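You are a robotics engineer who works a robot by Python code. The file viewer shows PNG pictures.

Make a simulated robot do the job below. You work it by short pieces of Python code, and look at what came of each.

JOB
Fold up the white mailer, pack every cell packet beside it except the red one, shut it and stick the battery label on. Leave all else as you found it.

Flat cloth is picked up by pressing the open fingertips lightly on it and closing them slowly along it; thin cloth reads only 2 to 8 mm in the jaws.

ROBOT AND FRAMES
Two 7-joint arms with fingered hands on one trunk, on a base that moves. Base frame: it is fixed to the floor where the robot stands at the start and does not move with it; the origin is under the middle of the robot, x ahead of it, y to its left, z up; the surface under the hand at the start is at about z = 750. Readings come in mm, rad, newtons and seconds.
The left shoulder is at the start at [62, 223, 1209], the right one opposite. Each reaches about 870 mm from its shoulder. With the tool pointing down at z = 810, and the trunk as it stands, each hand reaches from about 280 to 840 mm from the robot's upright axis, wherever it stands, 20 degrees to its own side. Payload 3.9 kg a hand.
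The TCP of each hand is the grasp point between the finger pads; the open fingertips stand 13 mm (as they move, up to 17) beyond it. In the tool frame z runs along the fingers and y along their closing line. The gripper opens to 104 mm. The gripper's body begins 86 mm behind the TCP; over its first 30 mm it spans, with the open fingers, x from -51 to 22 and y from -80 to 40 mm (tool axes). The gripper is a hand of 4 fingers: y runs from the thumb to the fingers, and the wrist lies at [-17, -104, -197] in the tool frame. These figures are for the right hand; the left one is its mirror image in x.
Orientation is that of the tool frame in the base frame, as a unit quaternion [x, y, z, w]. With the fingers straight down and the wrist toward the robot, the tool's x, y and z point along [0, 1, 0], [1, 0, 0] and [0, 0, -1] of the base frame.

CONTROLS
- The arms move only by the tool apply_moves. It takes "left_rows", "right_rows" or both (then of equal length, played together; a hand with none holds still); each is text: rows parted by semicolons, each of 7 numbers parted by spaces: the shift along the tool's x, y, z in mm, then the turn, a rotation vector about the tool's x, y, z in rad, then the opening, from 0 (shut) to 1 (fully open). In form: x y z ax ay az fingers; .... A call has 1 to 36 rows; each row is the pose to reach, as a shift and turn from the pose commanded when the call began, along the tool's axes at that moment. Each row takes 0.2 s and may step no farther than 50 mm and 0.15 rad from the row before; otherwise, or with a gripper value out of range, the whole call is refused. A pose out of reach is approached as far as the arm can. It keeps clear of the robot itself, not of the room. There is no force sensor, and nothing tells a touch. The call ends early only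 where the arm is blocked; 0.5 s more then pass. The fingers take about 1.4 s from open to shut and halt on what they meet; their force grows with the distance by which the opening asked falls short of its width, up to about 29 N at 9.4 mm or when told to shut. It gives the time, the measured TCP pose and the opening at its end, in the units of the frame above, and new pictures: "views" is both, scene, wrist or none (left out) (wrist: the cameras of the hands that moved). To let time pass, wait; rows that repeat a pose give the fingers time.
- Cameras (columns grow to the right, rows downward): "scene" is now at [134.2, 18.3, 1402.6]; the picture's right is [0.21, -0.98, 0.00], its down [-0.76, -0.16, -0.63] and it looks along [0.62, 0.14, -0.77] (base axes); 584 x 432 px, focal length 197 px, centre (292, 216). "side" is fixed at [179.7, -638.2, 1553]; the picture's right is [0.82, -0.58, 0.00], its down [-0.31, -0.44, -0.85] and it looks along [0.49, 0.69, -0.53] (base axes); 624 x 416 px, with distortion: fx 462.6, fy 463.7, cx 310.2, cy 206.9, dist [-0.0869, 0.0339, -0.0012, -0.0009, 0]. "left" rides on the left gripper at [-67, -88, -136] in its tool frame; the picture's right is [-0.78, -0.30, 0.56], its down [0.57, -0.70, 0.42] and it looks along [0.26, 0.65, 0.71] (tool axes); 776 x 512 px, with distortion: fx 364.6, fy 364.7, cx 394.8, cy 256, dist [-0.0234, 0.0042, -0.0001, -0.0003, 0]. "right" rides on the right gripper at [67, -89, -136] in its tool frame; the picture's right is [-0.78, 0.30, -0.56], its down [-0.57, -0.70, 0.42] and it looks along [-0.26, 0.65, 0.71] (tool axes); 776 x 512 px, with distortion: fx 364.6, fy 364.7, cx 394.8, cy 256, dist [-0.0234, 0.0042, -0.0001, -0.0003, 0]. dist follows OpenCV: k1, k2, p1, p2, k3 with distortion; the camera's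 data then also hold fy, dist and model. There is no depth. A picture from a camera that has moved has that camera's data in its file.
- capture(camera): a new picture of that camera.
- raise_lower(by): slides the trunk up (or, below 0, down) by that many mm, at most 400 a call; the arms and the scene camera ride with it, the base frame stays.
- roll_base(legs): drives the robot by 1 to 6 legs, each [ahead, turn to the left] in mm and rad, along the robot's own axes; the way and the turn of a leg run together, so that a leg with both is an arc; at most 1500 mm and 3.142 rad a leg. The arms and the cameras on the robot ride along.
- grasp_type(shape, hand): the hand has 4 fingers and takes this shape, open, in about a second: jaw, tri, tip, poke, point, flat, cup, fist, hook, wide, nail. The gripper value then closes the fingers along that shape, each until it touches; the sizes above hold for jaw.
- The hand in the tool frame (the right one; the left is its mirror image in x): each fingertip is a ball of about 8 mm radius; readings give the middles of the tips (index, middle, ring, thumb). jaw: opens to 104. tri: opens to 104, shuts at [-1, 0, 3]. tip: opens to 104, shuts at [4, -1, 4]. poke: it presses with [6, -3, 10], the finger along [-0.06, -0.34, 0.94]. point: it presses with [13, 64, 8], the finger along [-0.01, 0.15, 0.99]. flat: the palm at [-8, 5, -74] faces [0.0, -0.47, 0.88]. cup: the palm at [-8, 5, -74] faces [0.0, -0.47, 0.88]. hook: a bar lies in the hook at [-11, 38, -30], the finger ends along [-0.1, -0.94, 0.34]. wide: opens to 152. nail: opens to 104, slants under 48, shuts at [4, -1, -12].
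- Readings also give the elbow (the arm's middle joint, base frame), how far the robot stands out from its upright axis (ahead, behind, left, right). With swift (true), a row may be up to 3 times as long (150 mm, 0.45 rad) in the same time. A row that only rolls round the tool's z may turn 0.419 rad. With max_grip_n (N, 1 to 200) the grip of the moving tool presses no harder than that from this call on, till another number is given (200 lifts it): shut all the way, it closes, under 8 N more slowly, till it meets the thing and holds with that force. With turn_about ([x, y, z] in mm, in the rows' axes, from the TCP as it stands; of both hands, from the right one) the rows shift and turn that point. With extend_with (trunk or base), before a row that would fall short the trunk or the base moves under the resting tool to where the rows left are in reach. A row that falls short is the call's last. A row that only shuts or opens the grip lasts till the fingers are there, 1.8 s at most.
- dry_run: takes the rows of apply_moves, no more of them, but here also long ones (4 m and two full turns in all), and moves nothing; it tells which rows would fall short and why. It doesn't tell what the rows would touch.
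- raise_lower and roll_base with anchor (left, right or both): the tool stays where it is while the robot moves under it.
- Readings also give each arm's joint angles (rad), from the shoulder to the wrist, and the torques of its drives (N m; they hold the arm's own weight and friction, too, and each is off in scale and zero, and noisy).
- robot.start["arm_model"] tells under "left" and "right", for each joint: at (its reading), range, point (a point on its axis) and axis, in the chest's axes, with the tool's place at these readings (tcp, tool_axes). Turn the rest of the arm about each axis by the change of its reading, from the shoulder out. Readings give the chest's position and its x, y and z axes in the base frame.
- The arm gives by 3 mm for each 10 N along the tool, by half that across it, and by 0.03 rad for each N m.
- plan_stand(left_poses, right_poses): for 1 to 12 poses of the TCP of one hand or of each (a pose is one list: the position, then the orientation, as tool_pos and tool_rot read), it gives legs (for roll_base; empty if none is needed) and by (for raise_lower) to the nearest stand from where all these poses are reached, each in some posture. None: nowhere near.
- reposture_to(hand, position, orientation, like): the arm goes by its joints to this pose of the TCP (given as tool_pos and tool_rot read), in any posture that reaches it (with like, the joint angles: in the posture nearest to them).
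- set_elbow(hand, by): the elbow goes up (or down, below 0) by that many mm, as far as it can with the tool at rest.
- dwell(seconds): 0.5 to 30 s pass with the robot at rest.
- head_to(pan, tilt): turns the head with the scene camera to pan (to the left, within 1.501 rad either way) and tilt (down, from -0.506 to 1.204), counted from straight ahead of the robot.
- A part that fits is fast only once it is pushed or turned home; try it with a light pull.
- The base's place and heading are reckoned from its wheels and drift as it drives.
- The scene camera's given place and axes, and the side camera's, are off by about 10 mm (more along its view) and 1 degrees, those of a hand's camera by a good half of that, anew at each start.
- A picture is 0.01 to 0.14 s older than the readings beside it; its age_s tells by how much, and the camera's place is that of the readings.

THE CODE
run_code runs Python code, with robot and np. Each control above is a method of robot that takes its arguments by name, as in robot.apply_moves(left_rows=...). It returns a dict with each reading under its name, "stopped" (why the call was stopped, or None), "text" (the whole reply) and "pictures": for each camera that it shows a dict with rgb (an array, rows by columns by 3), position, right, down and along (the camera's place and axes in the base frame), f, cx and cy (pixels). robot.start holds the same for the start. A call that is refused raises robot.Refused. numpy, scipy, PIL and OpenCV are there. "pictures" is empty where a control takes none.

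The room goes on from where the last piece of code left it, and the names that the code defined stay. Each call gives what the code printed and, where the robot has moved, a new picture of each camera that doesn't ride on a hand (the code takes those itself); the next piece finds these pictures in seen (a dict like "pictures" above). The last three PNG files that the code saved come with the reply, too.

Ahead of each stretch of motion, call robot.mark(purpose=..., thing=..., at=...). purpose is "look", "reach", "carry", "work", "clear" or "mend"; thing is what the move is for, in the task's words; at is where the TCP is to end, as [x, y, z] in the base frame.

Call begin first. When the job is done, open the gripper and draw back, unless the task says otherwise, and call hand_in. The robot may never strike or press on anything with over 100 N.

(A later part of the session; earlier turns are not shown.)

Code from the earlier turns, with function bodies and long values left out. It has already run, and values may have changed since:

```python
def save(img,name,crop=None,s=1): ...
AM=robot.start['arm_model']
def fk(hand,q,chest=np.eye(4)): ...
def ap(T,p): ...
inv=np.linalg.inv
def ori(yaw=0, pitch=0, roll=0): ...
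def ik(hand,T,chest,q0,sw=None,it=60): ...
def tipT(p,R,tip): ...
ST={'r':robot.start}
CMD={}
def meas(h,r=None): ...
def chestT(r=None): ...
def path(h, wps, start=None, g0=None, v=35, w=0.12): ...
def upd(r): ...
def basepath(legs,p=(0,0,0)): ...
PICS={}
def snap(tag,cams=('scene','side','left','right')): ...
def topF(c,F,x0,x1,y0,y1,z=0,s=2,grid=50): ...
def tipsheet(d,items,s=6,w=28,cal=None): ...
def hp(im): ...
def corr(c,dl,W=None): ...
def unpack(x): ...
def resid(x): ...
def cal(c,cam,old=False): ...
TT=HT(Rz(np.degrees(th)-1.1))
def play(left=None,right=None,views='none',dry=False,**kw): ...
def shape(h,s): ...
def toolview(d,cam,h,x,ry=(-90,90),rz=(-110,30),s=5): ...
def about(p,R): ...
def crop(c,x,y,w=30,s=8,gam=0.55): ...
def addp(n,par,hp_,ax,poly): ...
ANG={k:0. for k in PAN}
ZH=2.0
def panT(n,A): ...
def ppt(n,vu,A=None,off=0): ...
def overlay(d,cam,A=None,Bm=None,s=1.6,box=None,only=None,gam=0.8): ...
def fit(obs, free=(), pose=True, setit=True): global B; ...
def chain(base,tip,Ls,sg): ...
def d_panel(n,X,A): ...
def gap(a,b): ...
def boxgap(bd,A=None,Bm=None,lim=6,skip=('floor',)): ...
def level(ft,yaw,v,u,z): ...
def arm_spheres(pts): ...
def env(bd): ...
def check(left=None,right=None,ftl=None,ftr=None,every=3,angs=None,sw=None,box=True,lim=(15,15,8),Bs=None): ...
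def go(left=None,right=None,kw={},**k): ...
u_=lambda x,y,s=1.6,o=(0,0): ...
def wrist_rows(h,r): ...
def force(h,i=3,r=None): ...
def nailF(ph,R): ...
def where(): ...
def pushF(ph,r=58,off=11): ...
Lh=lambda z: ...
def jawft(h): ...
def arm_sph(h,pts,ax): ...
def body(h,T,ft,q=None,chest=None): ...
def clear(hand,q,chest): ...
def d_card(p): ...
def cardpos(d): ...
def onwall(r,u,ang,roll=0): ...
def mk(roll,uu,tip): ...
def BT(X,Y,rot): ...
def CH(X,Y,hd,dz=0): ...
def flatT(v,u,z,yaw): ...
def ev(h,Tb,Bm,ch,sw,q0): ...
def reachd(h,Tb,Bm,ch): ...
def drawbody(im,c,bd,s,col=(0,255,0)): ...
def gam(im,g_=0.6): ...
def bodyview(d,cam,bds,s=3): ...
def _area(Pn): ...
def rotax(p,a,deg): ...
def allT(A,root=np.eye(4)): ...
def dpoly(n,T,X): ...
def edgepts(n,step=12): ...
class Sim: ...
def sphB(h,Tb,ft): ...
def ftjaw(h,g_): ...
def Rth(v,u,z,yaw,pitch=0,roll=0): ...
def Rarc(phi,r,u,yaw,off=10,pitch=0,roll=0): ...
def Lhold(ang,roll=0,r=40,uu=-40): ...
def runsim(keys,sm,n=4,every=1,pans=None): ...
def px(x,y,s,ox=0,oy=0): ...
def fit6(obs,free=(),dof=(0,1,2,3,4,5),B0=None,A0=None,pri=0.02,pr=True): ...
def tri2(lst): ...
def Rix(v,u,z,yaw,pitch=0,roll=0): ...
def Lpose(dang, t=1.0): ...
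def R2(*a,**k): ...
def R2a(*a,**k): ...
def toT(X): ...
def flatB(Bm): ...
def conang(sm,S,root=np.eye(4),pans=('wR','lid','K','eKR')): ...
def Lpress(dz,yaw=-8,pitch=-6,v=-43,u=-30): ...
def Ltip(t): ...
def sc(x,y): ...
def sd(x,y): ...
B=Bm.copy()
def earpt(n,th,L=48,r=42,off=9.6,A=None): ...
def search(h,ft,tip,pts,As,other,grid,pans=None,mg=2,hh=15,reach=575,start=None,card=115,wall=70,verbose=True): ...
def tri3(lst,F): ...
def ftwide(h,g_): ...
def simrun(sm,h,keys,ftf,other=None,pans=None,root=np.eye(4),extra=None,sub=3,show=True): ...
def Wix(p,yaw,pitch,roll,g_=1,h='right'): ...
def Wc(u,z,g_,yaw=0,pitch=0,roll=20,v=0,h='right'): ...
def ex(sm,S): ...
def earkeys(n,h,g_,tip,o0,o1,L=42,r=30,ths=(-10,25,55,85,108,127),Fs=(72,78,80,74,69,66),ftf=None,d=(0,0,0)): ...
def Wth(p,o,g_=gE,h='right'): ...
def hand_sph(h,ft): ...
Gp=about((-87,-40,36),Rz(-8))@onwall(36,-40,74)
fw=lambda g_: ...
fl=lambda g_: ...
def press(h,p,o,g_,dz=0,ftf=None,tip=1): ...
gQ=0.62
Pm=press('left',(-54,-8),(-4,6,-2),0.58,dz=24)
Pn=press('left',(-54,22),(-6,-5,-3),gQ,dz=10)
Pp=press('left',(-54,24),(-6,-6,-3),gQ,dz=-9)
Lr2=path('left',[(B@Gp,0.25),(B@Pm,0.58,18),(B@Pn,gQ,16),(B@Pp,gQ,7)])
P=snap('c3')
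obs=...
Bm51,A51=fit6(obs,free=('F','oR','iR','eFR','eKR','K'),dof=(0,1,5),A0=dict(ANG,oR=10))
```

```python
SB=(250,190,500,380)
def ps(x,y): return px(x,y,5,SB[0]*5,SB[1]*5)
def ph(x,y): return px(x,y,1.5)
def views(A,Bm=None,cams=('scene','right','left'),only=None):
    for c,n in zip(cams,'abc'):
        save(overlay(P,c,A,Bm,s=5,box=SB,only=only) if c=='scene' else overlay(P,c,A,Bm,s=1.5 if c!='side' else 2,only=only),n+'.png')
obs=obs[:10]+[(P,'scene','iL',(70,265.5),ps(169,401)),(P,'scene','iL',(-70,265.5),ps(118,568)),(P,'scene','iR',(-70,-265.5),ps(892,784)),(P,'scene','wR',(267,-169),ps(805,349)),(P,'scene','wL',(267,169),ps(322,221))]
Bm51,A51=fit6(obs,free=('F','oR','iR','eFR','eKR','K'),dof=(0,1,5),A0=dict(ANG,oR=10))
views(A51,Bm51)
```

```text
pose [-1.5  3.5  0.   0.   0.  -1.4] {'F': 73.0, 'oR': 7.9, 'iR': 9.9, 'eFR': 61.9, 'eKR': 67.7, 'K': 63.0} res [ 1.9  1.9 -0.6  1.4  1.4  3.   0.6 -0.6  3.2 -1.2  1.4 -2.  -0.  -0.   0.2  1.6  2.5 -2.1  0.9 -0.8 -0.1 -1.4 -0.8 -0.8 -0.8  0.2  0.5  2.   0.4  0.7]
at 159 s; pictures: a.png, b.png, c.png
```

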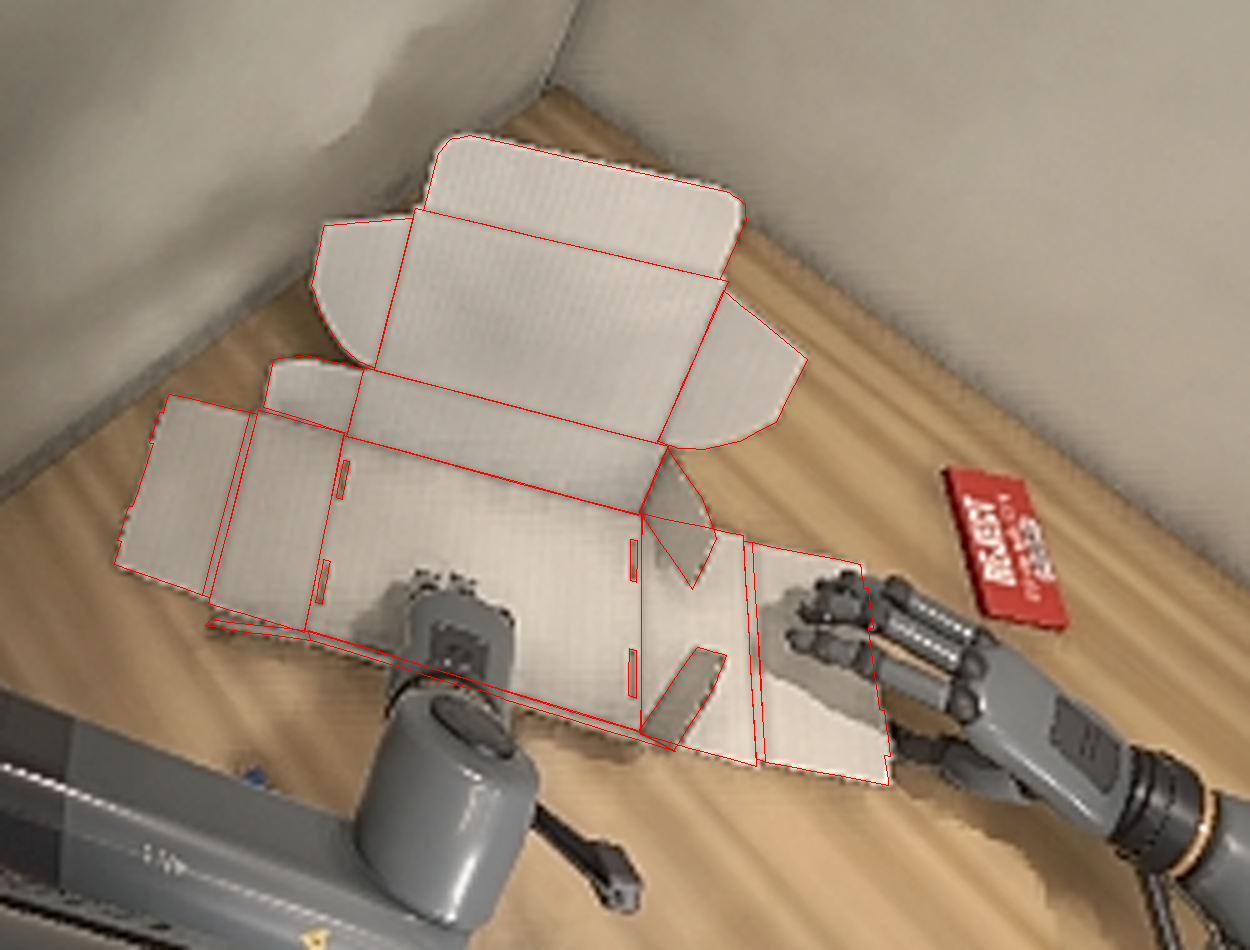

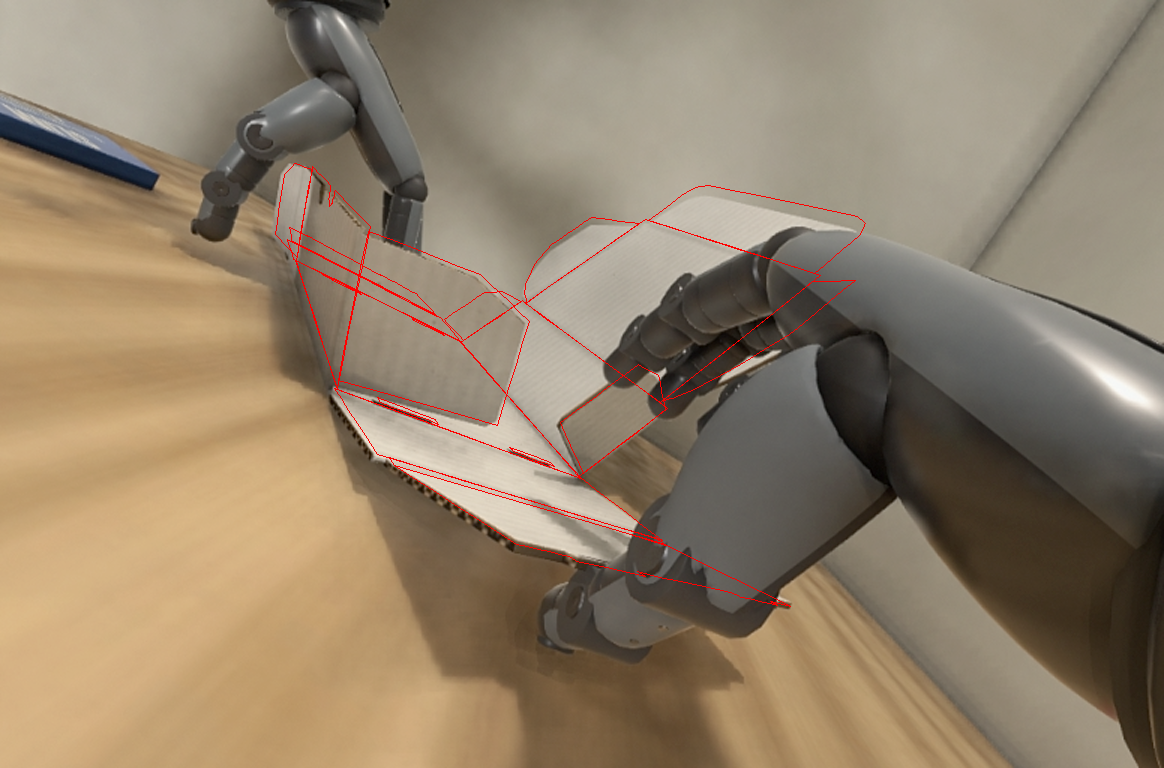

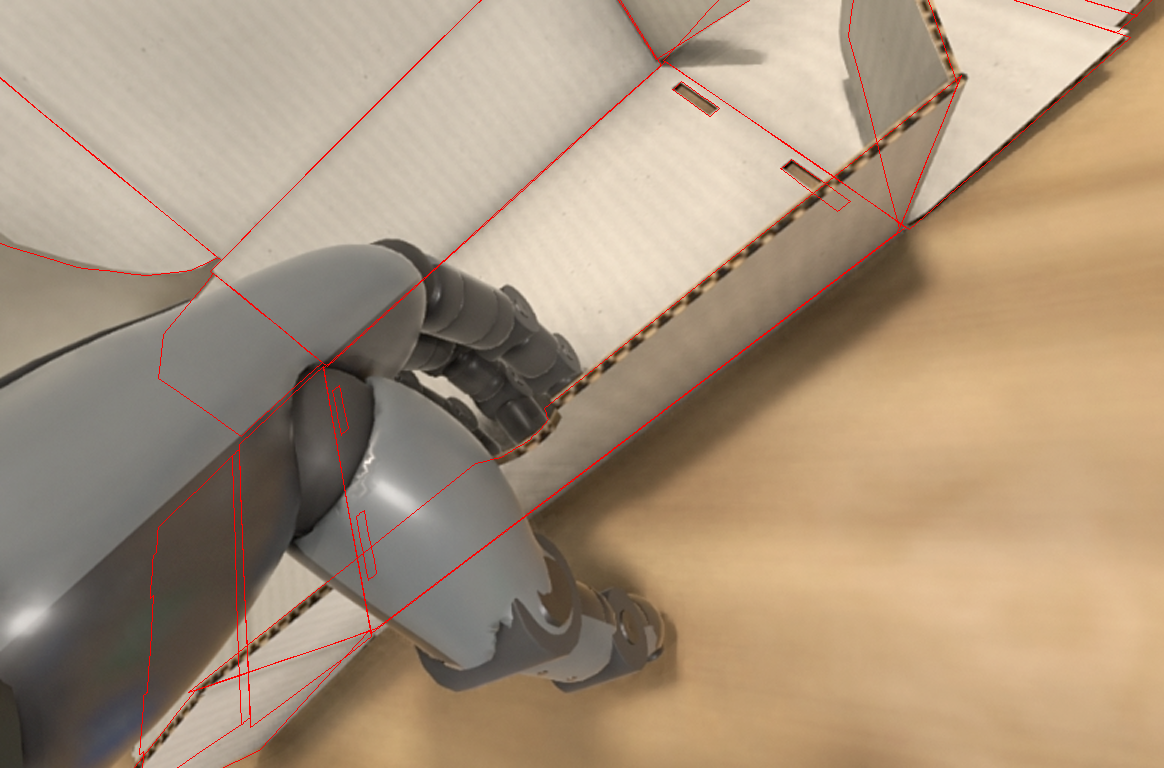

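```python
B=flatB(Bm51); ANG.update(F=73,K=62,eFR=62,eKR=67,oR=8,sR=5,iR=5)
SLp=sphB('left',inv(B)@meas('left'),np.array(ST['r']['left_fingertips']))
print(np.array(ST['r']['right_fingertips']), fw(0.5))
def exh(sm,S):
    n=len(S)-len(SLp); a,b=S[:n],S[n:]
    d=(np.linalg.norm(a[:,None,:3]-b[None,:,:3],axis=2)-a[:,None,3]-b[None,:,3]).min()
    Ts=allT(sm.A); e=ap(Ts['iR'],np.array([[0,-268.5,ZH]]))[0]; gl=(dpoly('iR',Ts['iR'],b[:,:3])[0]-b[:,3]).min()
    return f'hh{d:.0f} end({e[1]:.0f},{e[2]:.0f}) gl{gl:.0f}'
def mksim(): return Sim(ANG,dict(eFR=62,eKR=67,F=73,K=62),['oR','sR','iR','eFR','eKR'],pp=[('eFR','oR'),('eKR','oR')])
T0=inv(B)@CMD['right']
ks=[(T0,0.5,0)]+[(Wth(p,o,g_),g_,n) for p,o,g_,n in [((-38,-240,34),(64,43,5),0.5,2),((-34,-224,66),(65,43,5),0.5,2),((-30,-196,98),(67,43,5),0.5,2),((-28,-160,118),(69,43,5),0.45,2),((-28,-120,124),(70,43,5),0.35,2),((-28,-88,116),(71,43,5),0.25,3)]]
sm=mksim(); Rr=simrun(sm,'right',ks,ftwide,other=SLp,pans=['oR','sR','iR','eFR','eKR'],extra=exh)
check(None,Rr,ftr=fw,box=False,every=2)
```

```text
[[ 11.4  44.9   4.9]
 [-10.3  45.2   4.4]
 [-33.   44.9   0.2]
 [  0.8 -47.3   3. ]] [[ 10.7  45.3   6. ]
 [-11.   46.    6. ]
 [-33.7  46.    4.8]
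 [  0.  -46.3   5.7]]
1 g0.50 ix [ -12. -185.   86.] th [ -37. -248.   24.] low15 oR=12 sR=10 iR=9 eFR=62 eKR=67 | iR<35@(-45,-274,-11) 0.2N hh169 end(-256,57) gl182
2 g0.50 ix [ -13. -177.   97.] th [ -38. -240.   34.] low26 oR=16 sR=11 iR=11 eFR=62 eKR=67 | iR<35@(-47,-270,-12) 0.2N hh162 end(-250,69) gl180
3 g0.50 ix [ -12. -169.  113.] th [ -36. -232.   50.] low41 oR=20 sR=14 iR=13 eFR=62 eKR=67 | iR<35@(-45,-271,-12) 0.2N hh155 end(-240,83) gl178
4 g0.50 ix [ -10. -161.  129.] th [ -34. -224.   66.] low58 oR=23 sR=16 iR=15 eFR=62 eKR=67 | iR<36@(-40,-264,-11) 0.3N hh149 end(-231,94) gl176
5 g0.50 ix [  -9. -147.  145.] th [ -32. -210.   82.] low74 oR=34 sR=16 iR=14 eFR=64 eKR=67 | iR<39@(-32,-240,-10) 0.4N hh139 end(-214,112) gl168
6 g0.50 ix [  -9. -132.  161.] th [ -30. -196.   98.] low90 oR=41 sR=19 iR=17 eFR=69 eKR=67 | iR<39@(-30,-243,-10) 0.4N hh132 end(-192,125) gl162
7 g0.47 ix [ -10. -116.  168.] th [ -29. -178.  108.] low99 oR=49 sR=21 iR=19 eFR=74 eKR=67 | iR<39@(-29,-242,-10) 0.5N hh121 end(-169,134) gl146
8 g0.45 ix [ -11. -101.  176.] th [ -28. -160.  118.] low110 oR=54 sR=25 iR=23 eFR=76 eKR=70 | iR<39@(-28,-247,-10) 0.5N hh112 end(-146,137) gl130
9 g0.40 ix [-13. -86. 174.] th [ -28. -140.  121.] low112 oR=53 sR=37 iR=30 eFR=76 eKR=69 | iR<39@(-28,-255,-10) 0.5N hh99 end(-125,128) gl114
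10 g0.35 ix [-16. -71. 172.] th [ -28. -120.  124.] low115 oR=11 sR=7 iR=4 eFR=62 eKR=67 |  hh86 end(-262,45) gl182
11 g0.32 ix [-17. -63. 166.] th [ -28. -109.  121.] low113 oR=11 sR=7 iR=3 eFR=62 eKR=67 |  hh77 end(-262,45) gl182
12 g0.28 ix [-19. -56. 160.] th [-28. -99. 119.] low110 oR=11 sR=7 iR=3 eFR=62 eKR=67 |  hh68 end(-262,45) gl182
13 g0.25 ix [-20. -49. 154.] th [-28. -88. 116.] low108 oR=11 sR=7 iR=3 eFR=62 eKR=67 |  hh59 end(-262,45) gl182
 1 hh(163, palm, iT) | r e0 sw109 j6 1.3 j7 0.6 env(88, 215, 25.5) 
 3 hh(152, palm, iT) | r e0 sw110 j6 1.2 j7 0.6 env(107, 218, 57.5) 
 5 hh(136, palm, iT) | r e0 sw110 j6 1.1 j7 0.7 env(118, 225, 89.5) 
 7 hh(118, palm, iT) | r e0 sw108 j6 1.1 j7 0.7 env(120, 238, 109.5) 
 9 hh(92, palm, iT) | r e0 sw104 j6 1.0 j7 0.7 env(109, 257, 115.5) 
11 hh(74, palm, iT) | r e0 sw102 j6 1.0 j7 0.7 env(101, 267, 110.2) 
12 hh(65, palm, iT) | r e0 sw101 j6 0.9 j7 0.7 env(96, 272, 107.5)
at 159 s; pictures: none, as the robot has not moved
```

```python
ks=[(T0,0.5,0)]+[(Wth(p,o,g_),g_,n) for p,o,g_,n in [((-38,-240,34),(64,43,5),0.5,2),((-34,-222,58),(65,43,5),0.55,2),((-30,-196,74),(67,42,5),0.6,2),((-28,-165,84),(69,40,5),0.6,2),((-28,-136,86),(70,38,5),0.6,2),((-28,-116,85),(71,36,5),0.6,2)]]
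sm=mksim(); Rr=simrun(sm,'right',ks,ftwide,other=SLp,pans=['oR','sR','iR','eFR','eKR'],extra=exh)
check(None,Rr,ftr=fw,box=False,every=2)
```

```text
1 g0.50 ix [ -12. -185.   86.] th [ -37. -248.   24.] low15 oR=12 sR=10 iR=9 eFR=62 eKR=67 | iR<35@(-45,-274,-11) 0.2N hh169 end(-256,57) gl182
2 g0.50 ix [ -13. -177.   97.] th [ -38. -240.   34.] low26 oR=16 sR=11 iR=11 eFR=62 eKR=67 | iR<35@(-47,-270,-12) 0.2N hh162 end(-250,69) gl180
3 g0.53 ix [ -10. -165.  111.] th [ -36. -231.   46.] low37 oR=20 sR=13 iR=13 eFR=62 eKR=67 | iR<35@(-44,-268,-12) 0.2N hh151 end(-241,82) gl178
4 g0.55 ix [  -8. -153.  125.] th [ -34. -222.   58.] low50 oR=24 sR=16 iR=15 eFR=62 eKR=67 | iR<35@(-42,-267,-12) 0.2N hh142 end(-231,94) gl175
5 g0.57 ix [  -5. -137.  135.] th [ -32. -209.   66.] low57 oR=28 sR=18 iR=17 eFR=62 eKR=67 | iR<35@(-39,-262,-12) 0.3N hh129 end(-218,105) gl172
6 g0.60 ix [  -3. -120.  144.] th [ -30. -196.   74.] low66 oR=40 sR=14 iR=12 eFR=69 eKR=67 | iR<39@(-30,-223,-10) 0.4N hh117 end(-205,120) gl163
7 g0.60 ix [  -3. -103.  148.] th [ -29. -181.   79.] low70 oR=51 sR=12 iR=9 eFR=75 eKR=68 | iR<39@(-29,-215,-10) 0.5N hh104 end(-188,133) gl153
8 g0.60 ix [ -3. -86. 151.] th [ -28. -165.   84.] low76 oR=62 sR=11 iR=8 eFR=80 eKR=75 | iR<39@(-28,-210,-10) 0.6N hh92 end(-164,143) gl140
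9 g0.60 ix [ -4. -70. 151.] th [ -28. -151.   85.] low76 oR=72 sR=10 iR=6 eFR=84 eKR=81 | iR<39@(-28,-205,-10) 0.7N hh80 end(-143,149) gl125
10 g0.60 ix [ -4. -54. 151.] th [ -28. -136.   86.] low78 oR=83 sR=9 iR=4 eFR=87 eKR=86 | iR<39@(-28,-202,-9) 0.8N hh69 end(-120,152) gl110
11 g0.60 ix [ -5. -43. 149.] th [ -28. -126.   85.] low77 oR=90 sR=8 iR=3 eFR=90 eKR=90 | iR<39@(-28,-200,-9) 0.9N hh61 end(-103,151) gl97
12 g0.60 ix [ -5. -31. 147.] th [ -28. -116.   85.] low76 oR=96 sR=12 iR=3 eFR=103 eKR=96 | sR<39@(-28,-199,-9) 0.4N; iR<39@(-28,-198,-9) 1.3N hh55 end(-81,146) gl76
 1 hh(163, palm, iT) | r e0 sw109 j6 1.3 j7 0.6 env(88, 215, 25.5) 
 3 hh(145, palm, iT) | r e0 sw109 j6 1.2 j7 0.6 env(102, 220, 49.5) 
 5 hh(121, palm, iT) | r e0 sw108 j6 1.1 j7 0.7 env(111, 227, 65.5) 
 7 hh(96, palm, iT) | r e0 sw105 j6 1.0 j7 0.7 env(114, 238, 75.5) 
 9 hh(74, palm, iT) | r e0 sw103 j6 0.9 j7 0.7 env(111, 254, 77.5) 
11 hh(60, palm, iT) | r e0 sw101 j6 0.8 j7 0.7 env(109, 264, 76.5)
at 159 s; pictures: none, as the robot has not moved
```

```python
Rr=Rr[:11]
robot.mark(purpose='work',thing='fold up the right side wall of the mailer',at=Rr[-1][0][:3,3].round().tolist())
go(None,Rr,ftr=fw,box=False,every=0)
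P=snap('c4')
A=dict(ANG,oR=90,sR=8,iR=3,eFR=90,eKR=90)
views(A)
```

```text
DRY 11 ['every row is in reach']
right wide w 93.7 tcp [-13.8 -89.1 121.6] err [-2.3 -0.5  1.1] 0.005 sw 103 clr 112 470 q [-0.127, 1.213, -0.857, 1.587, -0.12, 0.873, 0.707]
   tips [[-7.0, -43.7, 151.2], [14.1, -50.9, 149.5], [34.9, -61.8, 150.0], [-30.6, -127.0, 87.5]]
at 162 s; pictures: scene, side, a.png, b.png, c.png
```

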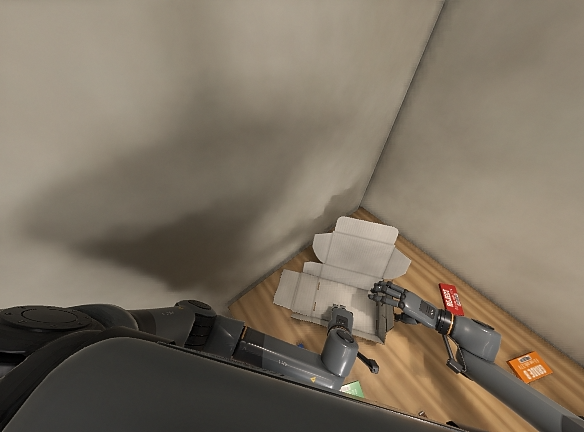

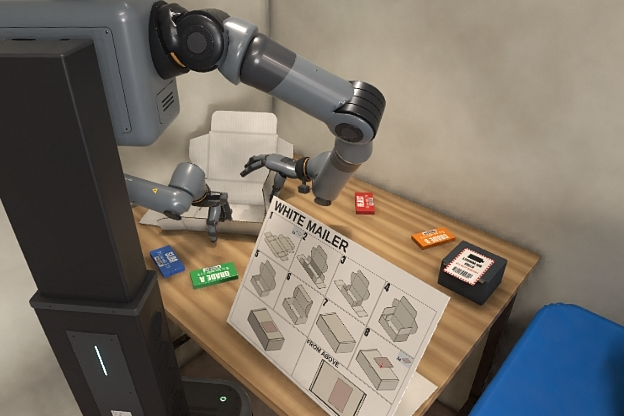

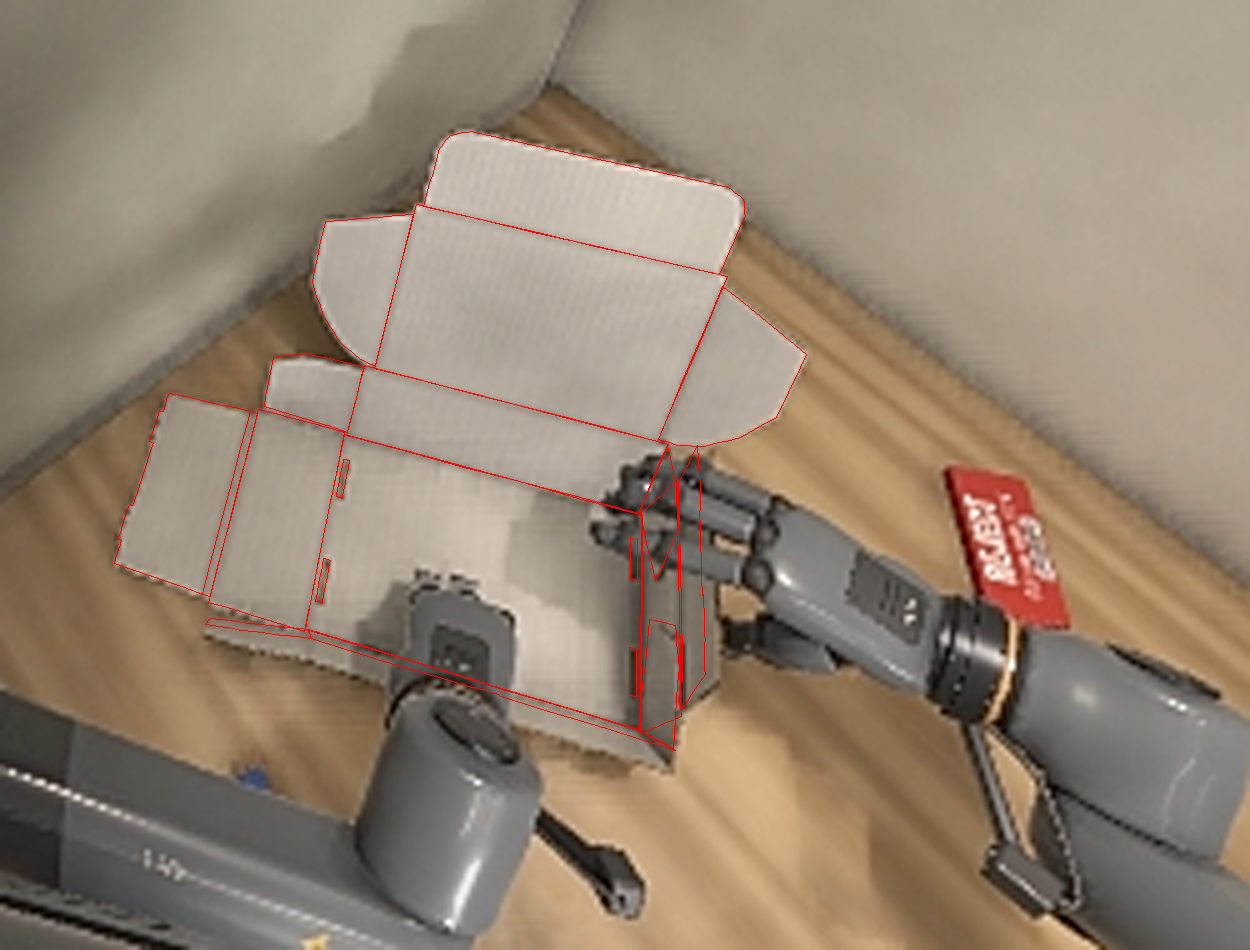

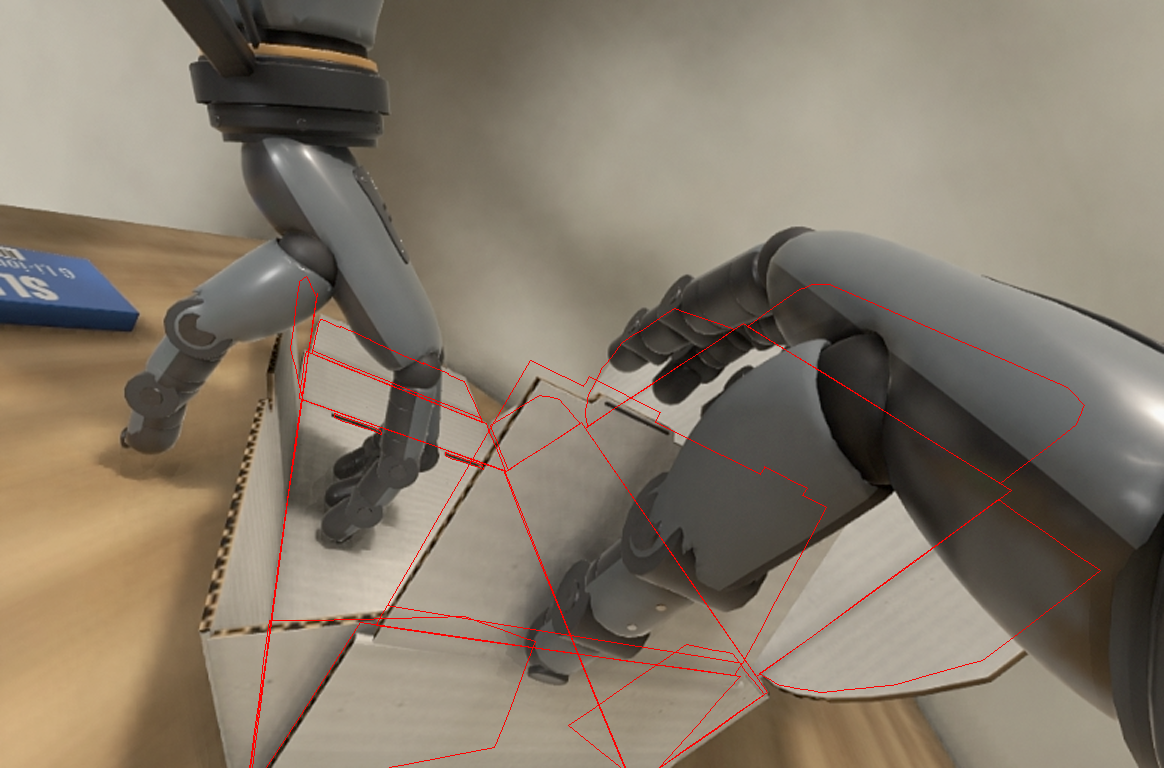

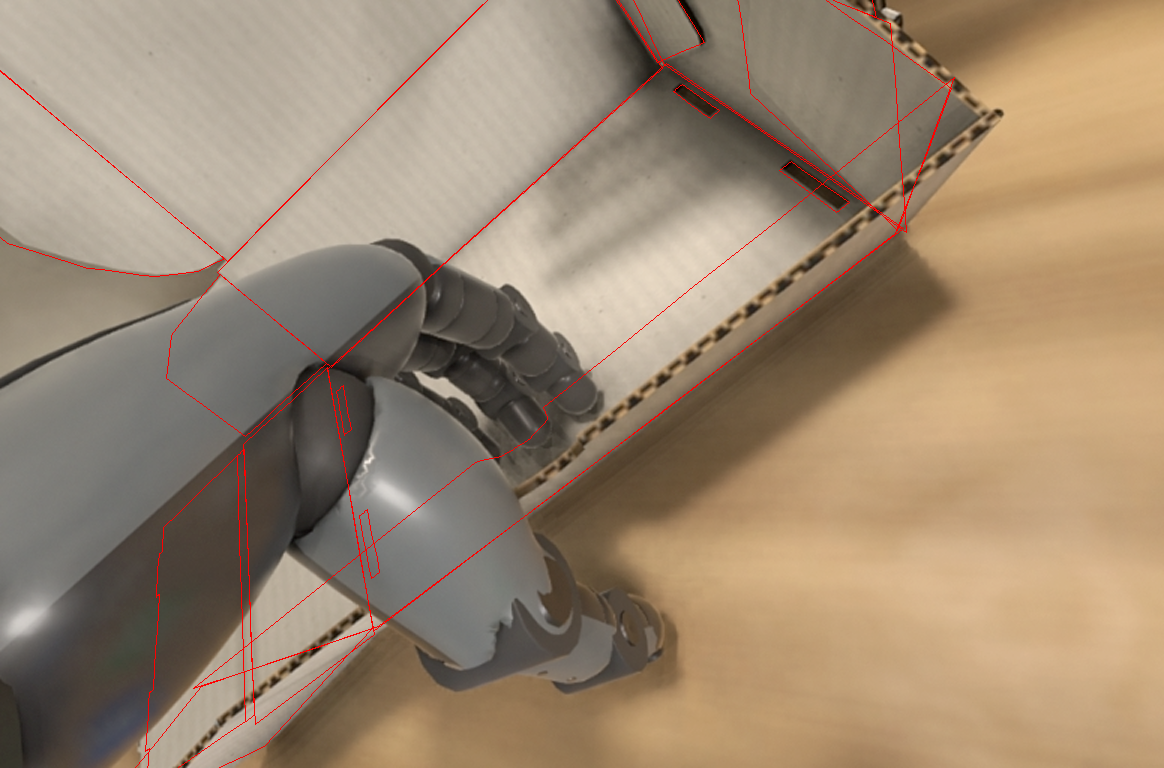

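```python
obs=[(P,'right','F',(-146.5,-115.5),ph(205,632)),(P,'right','oR',(-77,-190),ph(360,634)),(P,'right','iR',(-70,-265.5),ph(539,379)),(P,'left','F',(-146.5,-115.5),ph(998,114)),(P,'left','eKR',(79,-186.5),ph(703,42)),(P,'left','floor',(39.5,-112),ph(696,100)),(P,'left','floor',(-39.5,-112),ph(815,186)),(P,'scene','wR',(267,-169),ps(805,355)),(P,'scene','wL',(267,169),ps(322,221))]
Bm52,A52=fit6(obs,free=('F','oR','iR','eKR','K'),dof=(0,1,5),A0=dict(ANG,oR=90,sR=6,iR=3,eFR=90,eKR=90))
print(AM['right']['range']); print(AM['left']['range'])
print(ap(inv(TT),B[:3,3]),ap(inv(TT),chestT()[:3,3]))
for h in ('left','right'):
    pts=fk(h,ST['r'][h+'_joint angles'],chestT())[1]; print(h,ap(inv(TT),pts).round().tolist())
```

```text
pose [-0.2 -0.5  0.   0.   0.   0.2] {'F': 63.7, 'oR': 88.0, 'iR': 2.5, 'eKR': 90.9, 'K': 61.9} res [ 2.8 -4.6  0.5  0.9  3.3 -3.4  4.5  0.4  0.1  0.1  0.1  0.4 -0.7 -0.6  0.3 -0.4  0.6  0.1]
[[-1.15192, 2.96706], [-0.40143, 2.56563], [-2.56563, 2.56563], [0.03491, 2.51327], [-2.86234, 2.86234], [-2.00713, 2.00713], [-3.00197, 3.00197]]
[[-1.15192, 2.96706], [-0.40143, 2.56563], [-2.56563, 2.56563], [0.03491, 2.51327], [-2.86234, 2.86234], [-2.00713, 2.00713], [-3.00197, 3.00197]]
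[714.1 262.3 801. ] [ 322.5  150.3 1379.4]
left [[284.0, 314.0, 1380.0], [246.0, 373.0, 1380.0], [260.0, 400.0, 1299.0], [307.0, 438.0, 1104.0], [369.0, 362.0, 1048.0], [542.0, 197.0, 1022.0], [568.0, 210.0, 976.0]]
right [[472.0, 72.0, 1380.0], [512.0, 15.0, 1380.0], [557.0, -53.0, 1350.0], [670.0, -196.0, 1257.0], [717.0, -159.0, 1161.0], [832.0, -6.0, 1016.0], [817.0, 45.0, 1001.0]]
at 162 s; pictures: none, as the robot has not moved
```

```python
import time,itertools
ANG.update(F=63,K=62,oR=88,sR=6,iR=3,eFR=90,eKR=90)
def armok(h,Tb,sws=(60,80,100,120),Bm=None,q0=None):
    Bm=B if Bm is None else Bm; ch=chestT(); out=[]
    for s_ in sws:
        q,e=ik(h,Bm@Tb,ch,ST['r'][h+'_joint angles'] if q0 is None else q0,s_,it=40)
        c=clear(h,q,ch); out.append((s_,round(e),round(c[0]),round(c[1]),round(float(q[5]),1),round(float(q[6]),1)))
    return out
def Aroll(e,o=90,F=91,K=91):
    ph_=180-o-e; return dict(ANG,oR=o,sR=ph_/2,iR=ph_/2,F=F,K=K,eFR=90,eKR=90)
grid=[(y,p,r) for y in range(0,91,10) for p in range(0,71,10) for r in range(-30,71,10)]
RG=np.array([ori(*g_) for g_ in grid])
def rf_search(A,thp,dr=(18,58),gs=np.arange(0.1,0.75,0.025)):
    Ts=allT(A); res={}
    for g_ in gs:
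        ft=ftwide('right',g_); S0=sphB('right',np.eye(4),ft); X=np.einsum('gij,sj->gsi',RG,S0[:,:3]-ft[3])+thp; rad=S0[:,3]
        d,L=dpoly('iR',Ts['iR'],X.reshape(-1,3)); d=d.reshape(X.shape[:2])-rad-1.25; L=L.reshape(X.shape)
        dt=d[:,[9,19,29]]; k=dt.argmin(1); i=np.arange(len(grid)); Lk=L[i,np.array([9,19,29])[k]]
        ok=(np.abs(dt.min(1))<2.5)&(Lk[:,2]<0)&(-Lk[:,1]-196>dr[0])&(-Lk[:,1]-196<dr[1])&(Lk[:,0]>-60)&(d.min(1)>-3)
        for n in ('oR','sR','eFR','F','wR','lid'):
            dn=dpoly(n,Ts[n],X.reshape(-1,3))[0].reshape(X.shape[:2])-rad-1.25; ok&=dn.min(1)>-3
        for j in np.where(ok)[0]: res[grid[j]]=(round(float(g_),3),int(k[j]),round(float(-Lk[j,1]-196)),round(float(Lk[j,0])),X[j,-1].round())
    return res
t0=time.time()
r1=rf_search(Aroll(40,F=63,K=80),(-117,-103,52)); r2=rf_search(Aroll(35),(-84.5,-103,52)); r3=rf_search(Aroll(0),(-84.5,-103,42)); r4=rf_search(Aroll(-30),(-84.5,-103,35)); r5=rf_search(Aroll(-50),(-84.5,-105,30))
print(time.time()-t0,[len(r) for r in (r1,r2,r3,r4,r5)])
for nm,r in zip('12345',(r1,r2,r3,r4,r5)):
    L_=sorted(r.items(),key=lambda kv:-d_card(ap(inv(TT)@B,kv[1][4])))
    print(nm)
    for k,v in L_[:12]: print('  ',k,v,'card %.0f'%d_card(ap(inv(TT)@B,v[4])))
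```

```text
52.30728793144226 [32, 68, 77, 78, 68]
1
   (80, 70, 40) (0.7, 2, 52, -10, array([-122., -305.,   62.])) card 273
   (80, 70, 20) (0.475, 2, 49, -53, array([-133., -315.,   59.])) card 272
   (80, 70, 30) (0.6, 2, 54, -32, array([-128., -310.,   62.])) card 271
   (70, 70, 50) (0.725, 2, 24, 4, array([-154., -301.,   58.])) card 251
   (70, 70, 40) (0.575, 2, 27, -22, array([-164., -306.,   56.])) card 248
   (70, 70, 30) (0.475, 2, 30, -40, array([-169., -309.,   55.])) card 246
   (70, 70, 20) (0.4, 2, 33, -56, array([-172., -310.,   54.])) card 245
   (70, 60, 30) (0.65, 2, 56, -22, array([-142., -302.,   95.])) card 241
   (70, 60, 10) (0.475, 2, 56, -59, array([-163., -305.,   98.])) card 227
   (60, 60, 40) (0.675, 2, 31, -7, array([-169., -297.,   87.])) card 224
   (60, 60, 30) (0.55, 2, 34, -29, array([-182., -299.,   90.])) card 215
   (50, 50, 40) (0.725, 2, 28, 3, array([-174., -286.,  114.])) card 201
2
   (90, 70, 10) (0.4, 2, 54, -39, array([ -66., -316.,   57.])) card 322
   (90, 70, 0) (0.35, 2, 51, -52, array([ -68., -317.,   57.])) card 321
   (80, 70, -10) (0.25, 2, 38, -59, array([-105., -320.,   53.])) card 297
   (80, 70, 30) (0.525, 2, 45, -5, array([ -98., -313.,   58.])) card 296
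   (80, 70, 10) (0.35, 2, 41, -38, array([-104., -317.,   54.])) card 296
   (80, 70, 20) (0.425, 2, 43, -23, array([-102., -316.,   56.])) card 296
   (70, 70, 40) (0.55, 2, 25, 8, array([-132., -307.,   55.])) card 271
   (70, 70, 10) (0.3, 1, 37, -58, array([-142., -311.,   50.])) card 268
   (70, 70, 30) (0.45, 2, 27, -10, array([-138., -309.,   54.])) card 268
   (70, 70, 20) (0.375, 2, 29, -25, array([-141., -310.,   52.])) card 267
   (70, 60, 30) (0.6, 2, 50, 5, array([-112., -305.,   93.])) card 265
   (70, 60, 20) (0.5, 2, 49, -13, array([-123., -307.,   94.])) card 258
3
   (90, 70, 10) (0.25, 2, 29, -44, array([ -68., -320.,   37.])) card 332
   (90, 60, 0) (0.25, 2, 38, -53, array([ -68., -317.,   77.])) card 311
   (80, 70, 10) (0.25, 2, 22, -42, array([-106., -319.,   37.])) card 304
   (80, 70, 20) (0.325, 2, 24, -30, array([-105., -318.,   39.])) card 303
   (80, 70, 30) (0.4, 2, 25, -16, array([-103., -316.,   41.])) card 302
   (80, 60, 20) (0.35, 2, 36, -28, array([ -91., -315.,   75.])) card 294
   (80, 60, 10) (0.3, 2, 34, -39, array([ -98., -316.,   77.])) card 288
   (90, 50, 0) (0.3, 2, 51, -52, array([ -68., -305.,  117.])) card 286
   (70, 60, 30) (0.45, 2, 28, -8, array([-119., -310.,   75.])) card 271
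   (80, 50, 10) (0.35, 2, 48, -36, array([ -89., -305.,  116.])) card 271
   (70, 60, 20) (0.35, 2, 26, -24, array([-128., -311.,   75.])) card 266
   (70, 60, 10) (0.3, 2, 26, -35, array([-135., -310.,   77.])) card 259
4
   (90, 70, 10) (0.2, 2, 23, -46, array([ -69., -321.,   26.])) card 337
   (90, 70, 20) (0.25, 2, 27, -37, array([ -69., -320.,   27.])) card 336
   (90, 60, 10) (0.2, 2, 32, -46, array([ -62., -319.,   64.])) card 323
   (80, 70, 20) (0.275, 2, 19, -33, array([-107., -319.,   29.])) card 307
   (80, 70, 30) (0.35, 2, 20, -20, array([-105., -317.,   31.])) card 306
   (80, 60, 30) (0.325, 2, 32, -23, array([ -87., -317.,   61.])) card 305
   (80, 60, 20) (0.275, 2, 29, -33, array([ -93., -318.,   64.])) card 299
   (80, 60, 10) (0.225, 2, 26, -42, array([-100., -319.,   65.])) card 294
   (80, 50, 20) (0.275, 2, 39, -33, array([ -79., -310.,   98.])) card 289
   (70, 60, 40) (0.5, 2, 23, 4, array([-111., -311.,   63.])) card 283
   (80, 50, 10) (0.225, 2, 35, -41, array([ -92., -311.,  102.])) card 278
   (70, 60, 30) (0.375, 2, 22, -15, array([-122., -312.,   64.])) card 276
5
   (90, 70, 10) (0.175, 2, 22, -47, array([ -69., -324.,   20.])) card 341
   (90, 60, 10) (0.15, 2, 29, -48, array([ -63., -323.,   56.])) card 328
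   (80, 60, 10) (0.2, 2, 23, -43, array([-100., -321.,   59.])) card 298
   (80, 50, 10) (0.175, 2, 31, -44, array([ -93., -315.,   94.])) card 283
   (70, 60, 30) (0.375, 2, 19, -15, array([-122., -314.,   59.])) card 279
   (70, 50, 30) (0.325, 2, 33, -20, array([-104., -312.,   88.])) card 277
   (70, 40, 30) (0.3, 2, 44, -23, array([ -83., -304.,  116.])) card 275
   (70, 60, 20) (0.275, 2, 19, -30, array([-130., -315.,   59.])) card 274
   (70, 50, 20) (0.275, 2, 29, -29, array([-115., -310.,   93.])) card 265
   (70, 40, 20) (0.25, 2, 39, -31, array([-100., -300.,  124.])) card 256
   (70, 30, 20) (0.25, 2, 48, -31, array([ -83., -284.,  154.])) card 249
   (60, 50, 30) (0.425, 2, 21, -7, array([-134., -303.,   93.])) card 248
at 162 s; pictures: none, as the robot has not moved
```

```python
for thp,o,g_ in [((-117,-103,52),(60,55,25),0.55),((-117,-103,52),(50,50,30),0.6),((-117,-103,52),(70,60,20),0.55),((-84.5,-103,52),(62,55,25),0.48),((-84.5,-103,42),(65,52,25),0.4),((-84.5,-103,35),(68,48,25),0.32),((-84.5,-105,30),(70,42,25),0.28)]:
    print(thp,o,armok('right',Wth(thp,o,g_),sws=(70,85,100,115)))
print('left')
def Lth(p,o,g_,ftf=ftwide): return tipT(p,ori(*o),ftf('left',g_)[3])
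for o,g_ in [((10,18,-45),0.55),((10,18,-60),0.55),((20,18,-45),0.55),((30,18,-45),0.6),((0,18,-30),0.55),((20,18,-30),0.6)]:
  for thp in [(-5,75,10.7),(-5,165,25)]:
    T=Lth(thp,o,g_); S=sphB('left',T,ftwide('left',g_))
    print(o,g_,thp,S[[9,19,29,-1],:3].round().tolist(),armok('left',T,sws=(0,15,30)))
```

```text
(-117, -103, 52) (60, 55, 25) [(70, 0, -37, 486, 1.3, 1.1), (85, 0, -49, 485, 1.3, 1.0), (100, 0, -16, 485, 1.2, 0.8), (115, 0, 15, 484, 1.2, 0.7)]
(-117, -103, 52) (50, 50, 30) [(70, 0, -38, 486, 1.2, 1.2), (85, 0, -49, 486, 1.1, 1.0), (100, 0, -30, 486, 1.0, 0.9), (115, 0, 2, 485, 1.0, 0.7)]
(-117, -103, 52) (70, 60, 20) [(70, 0, -37, 485, 1.5, 1.0), (85, 0, -24, 484, 1.4, 0.9), (100, 0, 3, 484, 1.4, 0.8), (115, 0, 34, 482, 1.4, 0.6)]
(-84.5, -103, 52) (62, 55, 25) [(70, 0, -31, 485, 1.3, 1.1), (85, 0, -15, 484, 1.3, 1.0), (100, 0, 15, 483, 1.2, 0.8), (115, 0, 46, 482, 1.2, 0.7)]
(-84.5, -103, 42) (65, 52, 25) [(70, 0, -30, 484, 1.4, 1.1), (85, 0, -5, 484, 1.3, 1.0), (100, 0, 26, 483, 1.2, 0.8), (115, 0, 56, 481, 1.2, 0.7)]
(-84.5, -103, 35) (68, 48, 25) [(70, 0, -28, 484, 1.4, 1.1), (85, 0, 2, 483, 1.3, 1.0), (100, 0, 37, 482, 1.2, 0.9), (115, 0, 68, 481, 1.2, 0.7)]
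(-84.5, -105, 30) (70, 42, 25) [(70, 0, -18, 483, 1.3, 1.2), (85, 0, 15, 483, 1.2, 1.1), (100, 0, 51, 482, 1.2, 0.9), (115, 0, 84, 480, 1.1, 0.8)]
left
(10, 18, -45) 0.55 (-5, 75, 10.7) [[86.0, 104.0, 39.0], [84.0, 120.0, 24.0], [80.0, 137.0, 9.0], [-141.0, 189.0, 123.0]] [(0, 10, 336, 111, -0.4, 3.0), (15, 0, 338, 63, -0.5, 3.0), (30, 0, 337, 19, -0.7, 3.0)]
(10, 18, -45) 0.55 (-5, 165, 25) [[86.0, 194.0, 54.0], [84.0, 210.0, 38.0], [80.0, 227.0, 23.0], [-141.0, 279.0, 137.0]] [(0, 114, 405, 49, -0.1, 3.0), (15, 60, 410, 61, -0.2, 3.0), (30, 18, 413, 31, -0.4, 3.0)]
(10, 18, -60) 0.55 (-5, 75, 10.7) [[85.0, 111.0, 35.0], [83.0, 122.0, 16.0], [81.0, 135.0, -3.0], [-145.0, 213.0, 84.0]] [(0, 216, 360, 73, -0.2, 3.0), (15, 157, 353, 70, -0.4, 3.0), (30, 126, 352, 31, -0.6, 3.0)]
(10, 18, -60) 0.55 (-5, 165, 25) [[85.0, 201.0, 49.0], [83.0, 212.0, 30.0], [81.0, 225.0, 11.0], [-145.0, 303.0, 98.0]] [(0, 0, 382, 65, 0.2, 0.6), (15, 252, 439, -3, -0.1, 3.0), (30, 249, 437, -4, -0.2, 3.0)]
(20, 18, -45) 0.55 (-5, 75, 10.7) [[79.0, 120.0, 39.0], [75.0, 135.0, 24.0], [68.0, 151.0, 9.0], [-158.0, 164.0, 123.0]] [(0, 0, 310, 106, -0.7, 2.9), (15, 0, 310, 60, -0.8, 2.9), (30, 0, 309, 20, -1.0, 3.0)]
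(20, 18, -45) 0.55 (-5, 165, 25) [[79.0, 210.0, 54.0], [75.0, 225.0, 38.0], [68.0, 241.0, 23.0], [-158.0, 254.0, 137.0]] [(0, 11, 385, 112, -0.3, 3.0), (15, 0, 387, 70, -0.5, 3.0), (30, 0, 387, 17, -0.7, 3.0)]
(30, 18, -45) 0.6 (-5, 75, 10.7) [[76.0, 138.0, 41.0], [69.0, 152.0, 25.0], [59.0, 168.0, 10.0], [-168.0, 138.0, 123.0]] [(0, 0, 285, 107, -0.9, 2.9), (15, 0, 285, 63, -1.1, 2.9), (30, 3, 283, 26, -1.2, 3.0)]
(30, 18, -45) 0.6 (-5, 165, 25) [[76.0, 228.0, 55.0], [69.0, 242.0, 39.0], [59.0, 258.0, 25.0], [-168.0, 228.0, 137.0]] [(0, 0, 363, 112, -0.6, 2.9), (15, 0, 363, 58, -0.8, 2.9), (30, 0, 361, 7, -1.0, 3.0)]
(0, 18, -30) 0.55 (-5, 75, 10.7) [[90.0, 80.0, 42.0], [90.0, 99.0, 31.0], [90.0, 120.0, 21.0], [-119.0, 177.0, 154.0]] [(0, 0, 345, 112, -0.4, 2.2), (15, 0, 348, 62, -0.5, 2.3), (30, 0, 347, 15, -0.7, 2.4)]
(0, 18, -30) 0.55 (-5, 165, 25) [[90.0, 170.0, 56.0], [90.0, 189.0, 45.0], [90.0, 210.0, 35.0], [-119.0, 267.0, 168.0]] [(0, 0, 401, 89, -0.1, 1.9), (15, 0, 419, 79, -0.2, 2.2), (30, 0, 426, 24, -0.4, 2.4)]
(20, 18, -30) 0.6 (-5, 75, 10.7) [[89.0, 115.0, 43.0], [83.0, 134.0, 32.0], [75.0, 154.0, 23.0], [-143.0, 134.0, 154.0]] [(0, 0, 294, 109, -0.8, 2.4), (15, 0, 297, 62, -1.0, 2.5), (30, 0, 299, 20, -1.1, 2.6)]
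(20, 18, -30) 0.6 (-5, 165, 25) [[89.0, 205.0, 57.0], [83.0, 224.0, 46.0], [75.0, 244.0, 37.0], [-143.0, 224.0, 168.0]] [(0, 0, 365, 117, -0.6, 2.3), (15, 0, 370, 60, -0.8, 2.4), (30, 0, 375, 6, -0.9, 2.5)]
at 162 s; pictures: none, as the robot has not moved
```

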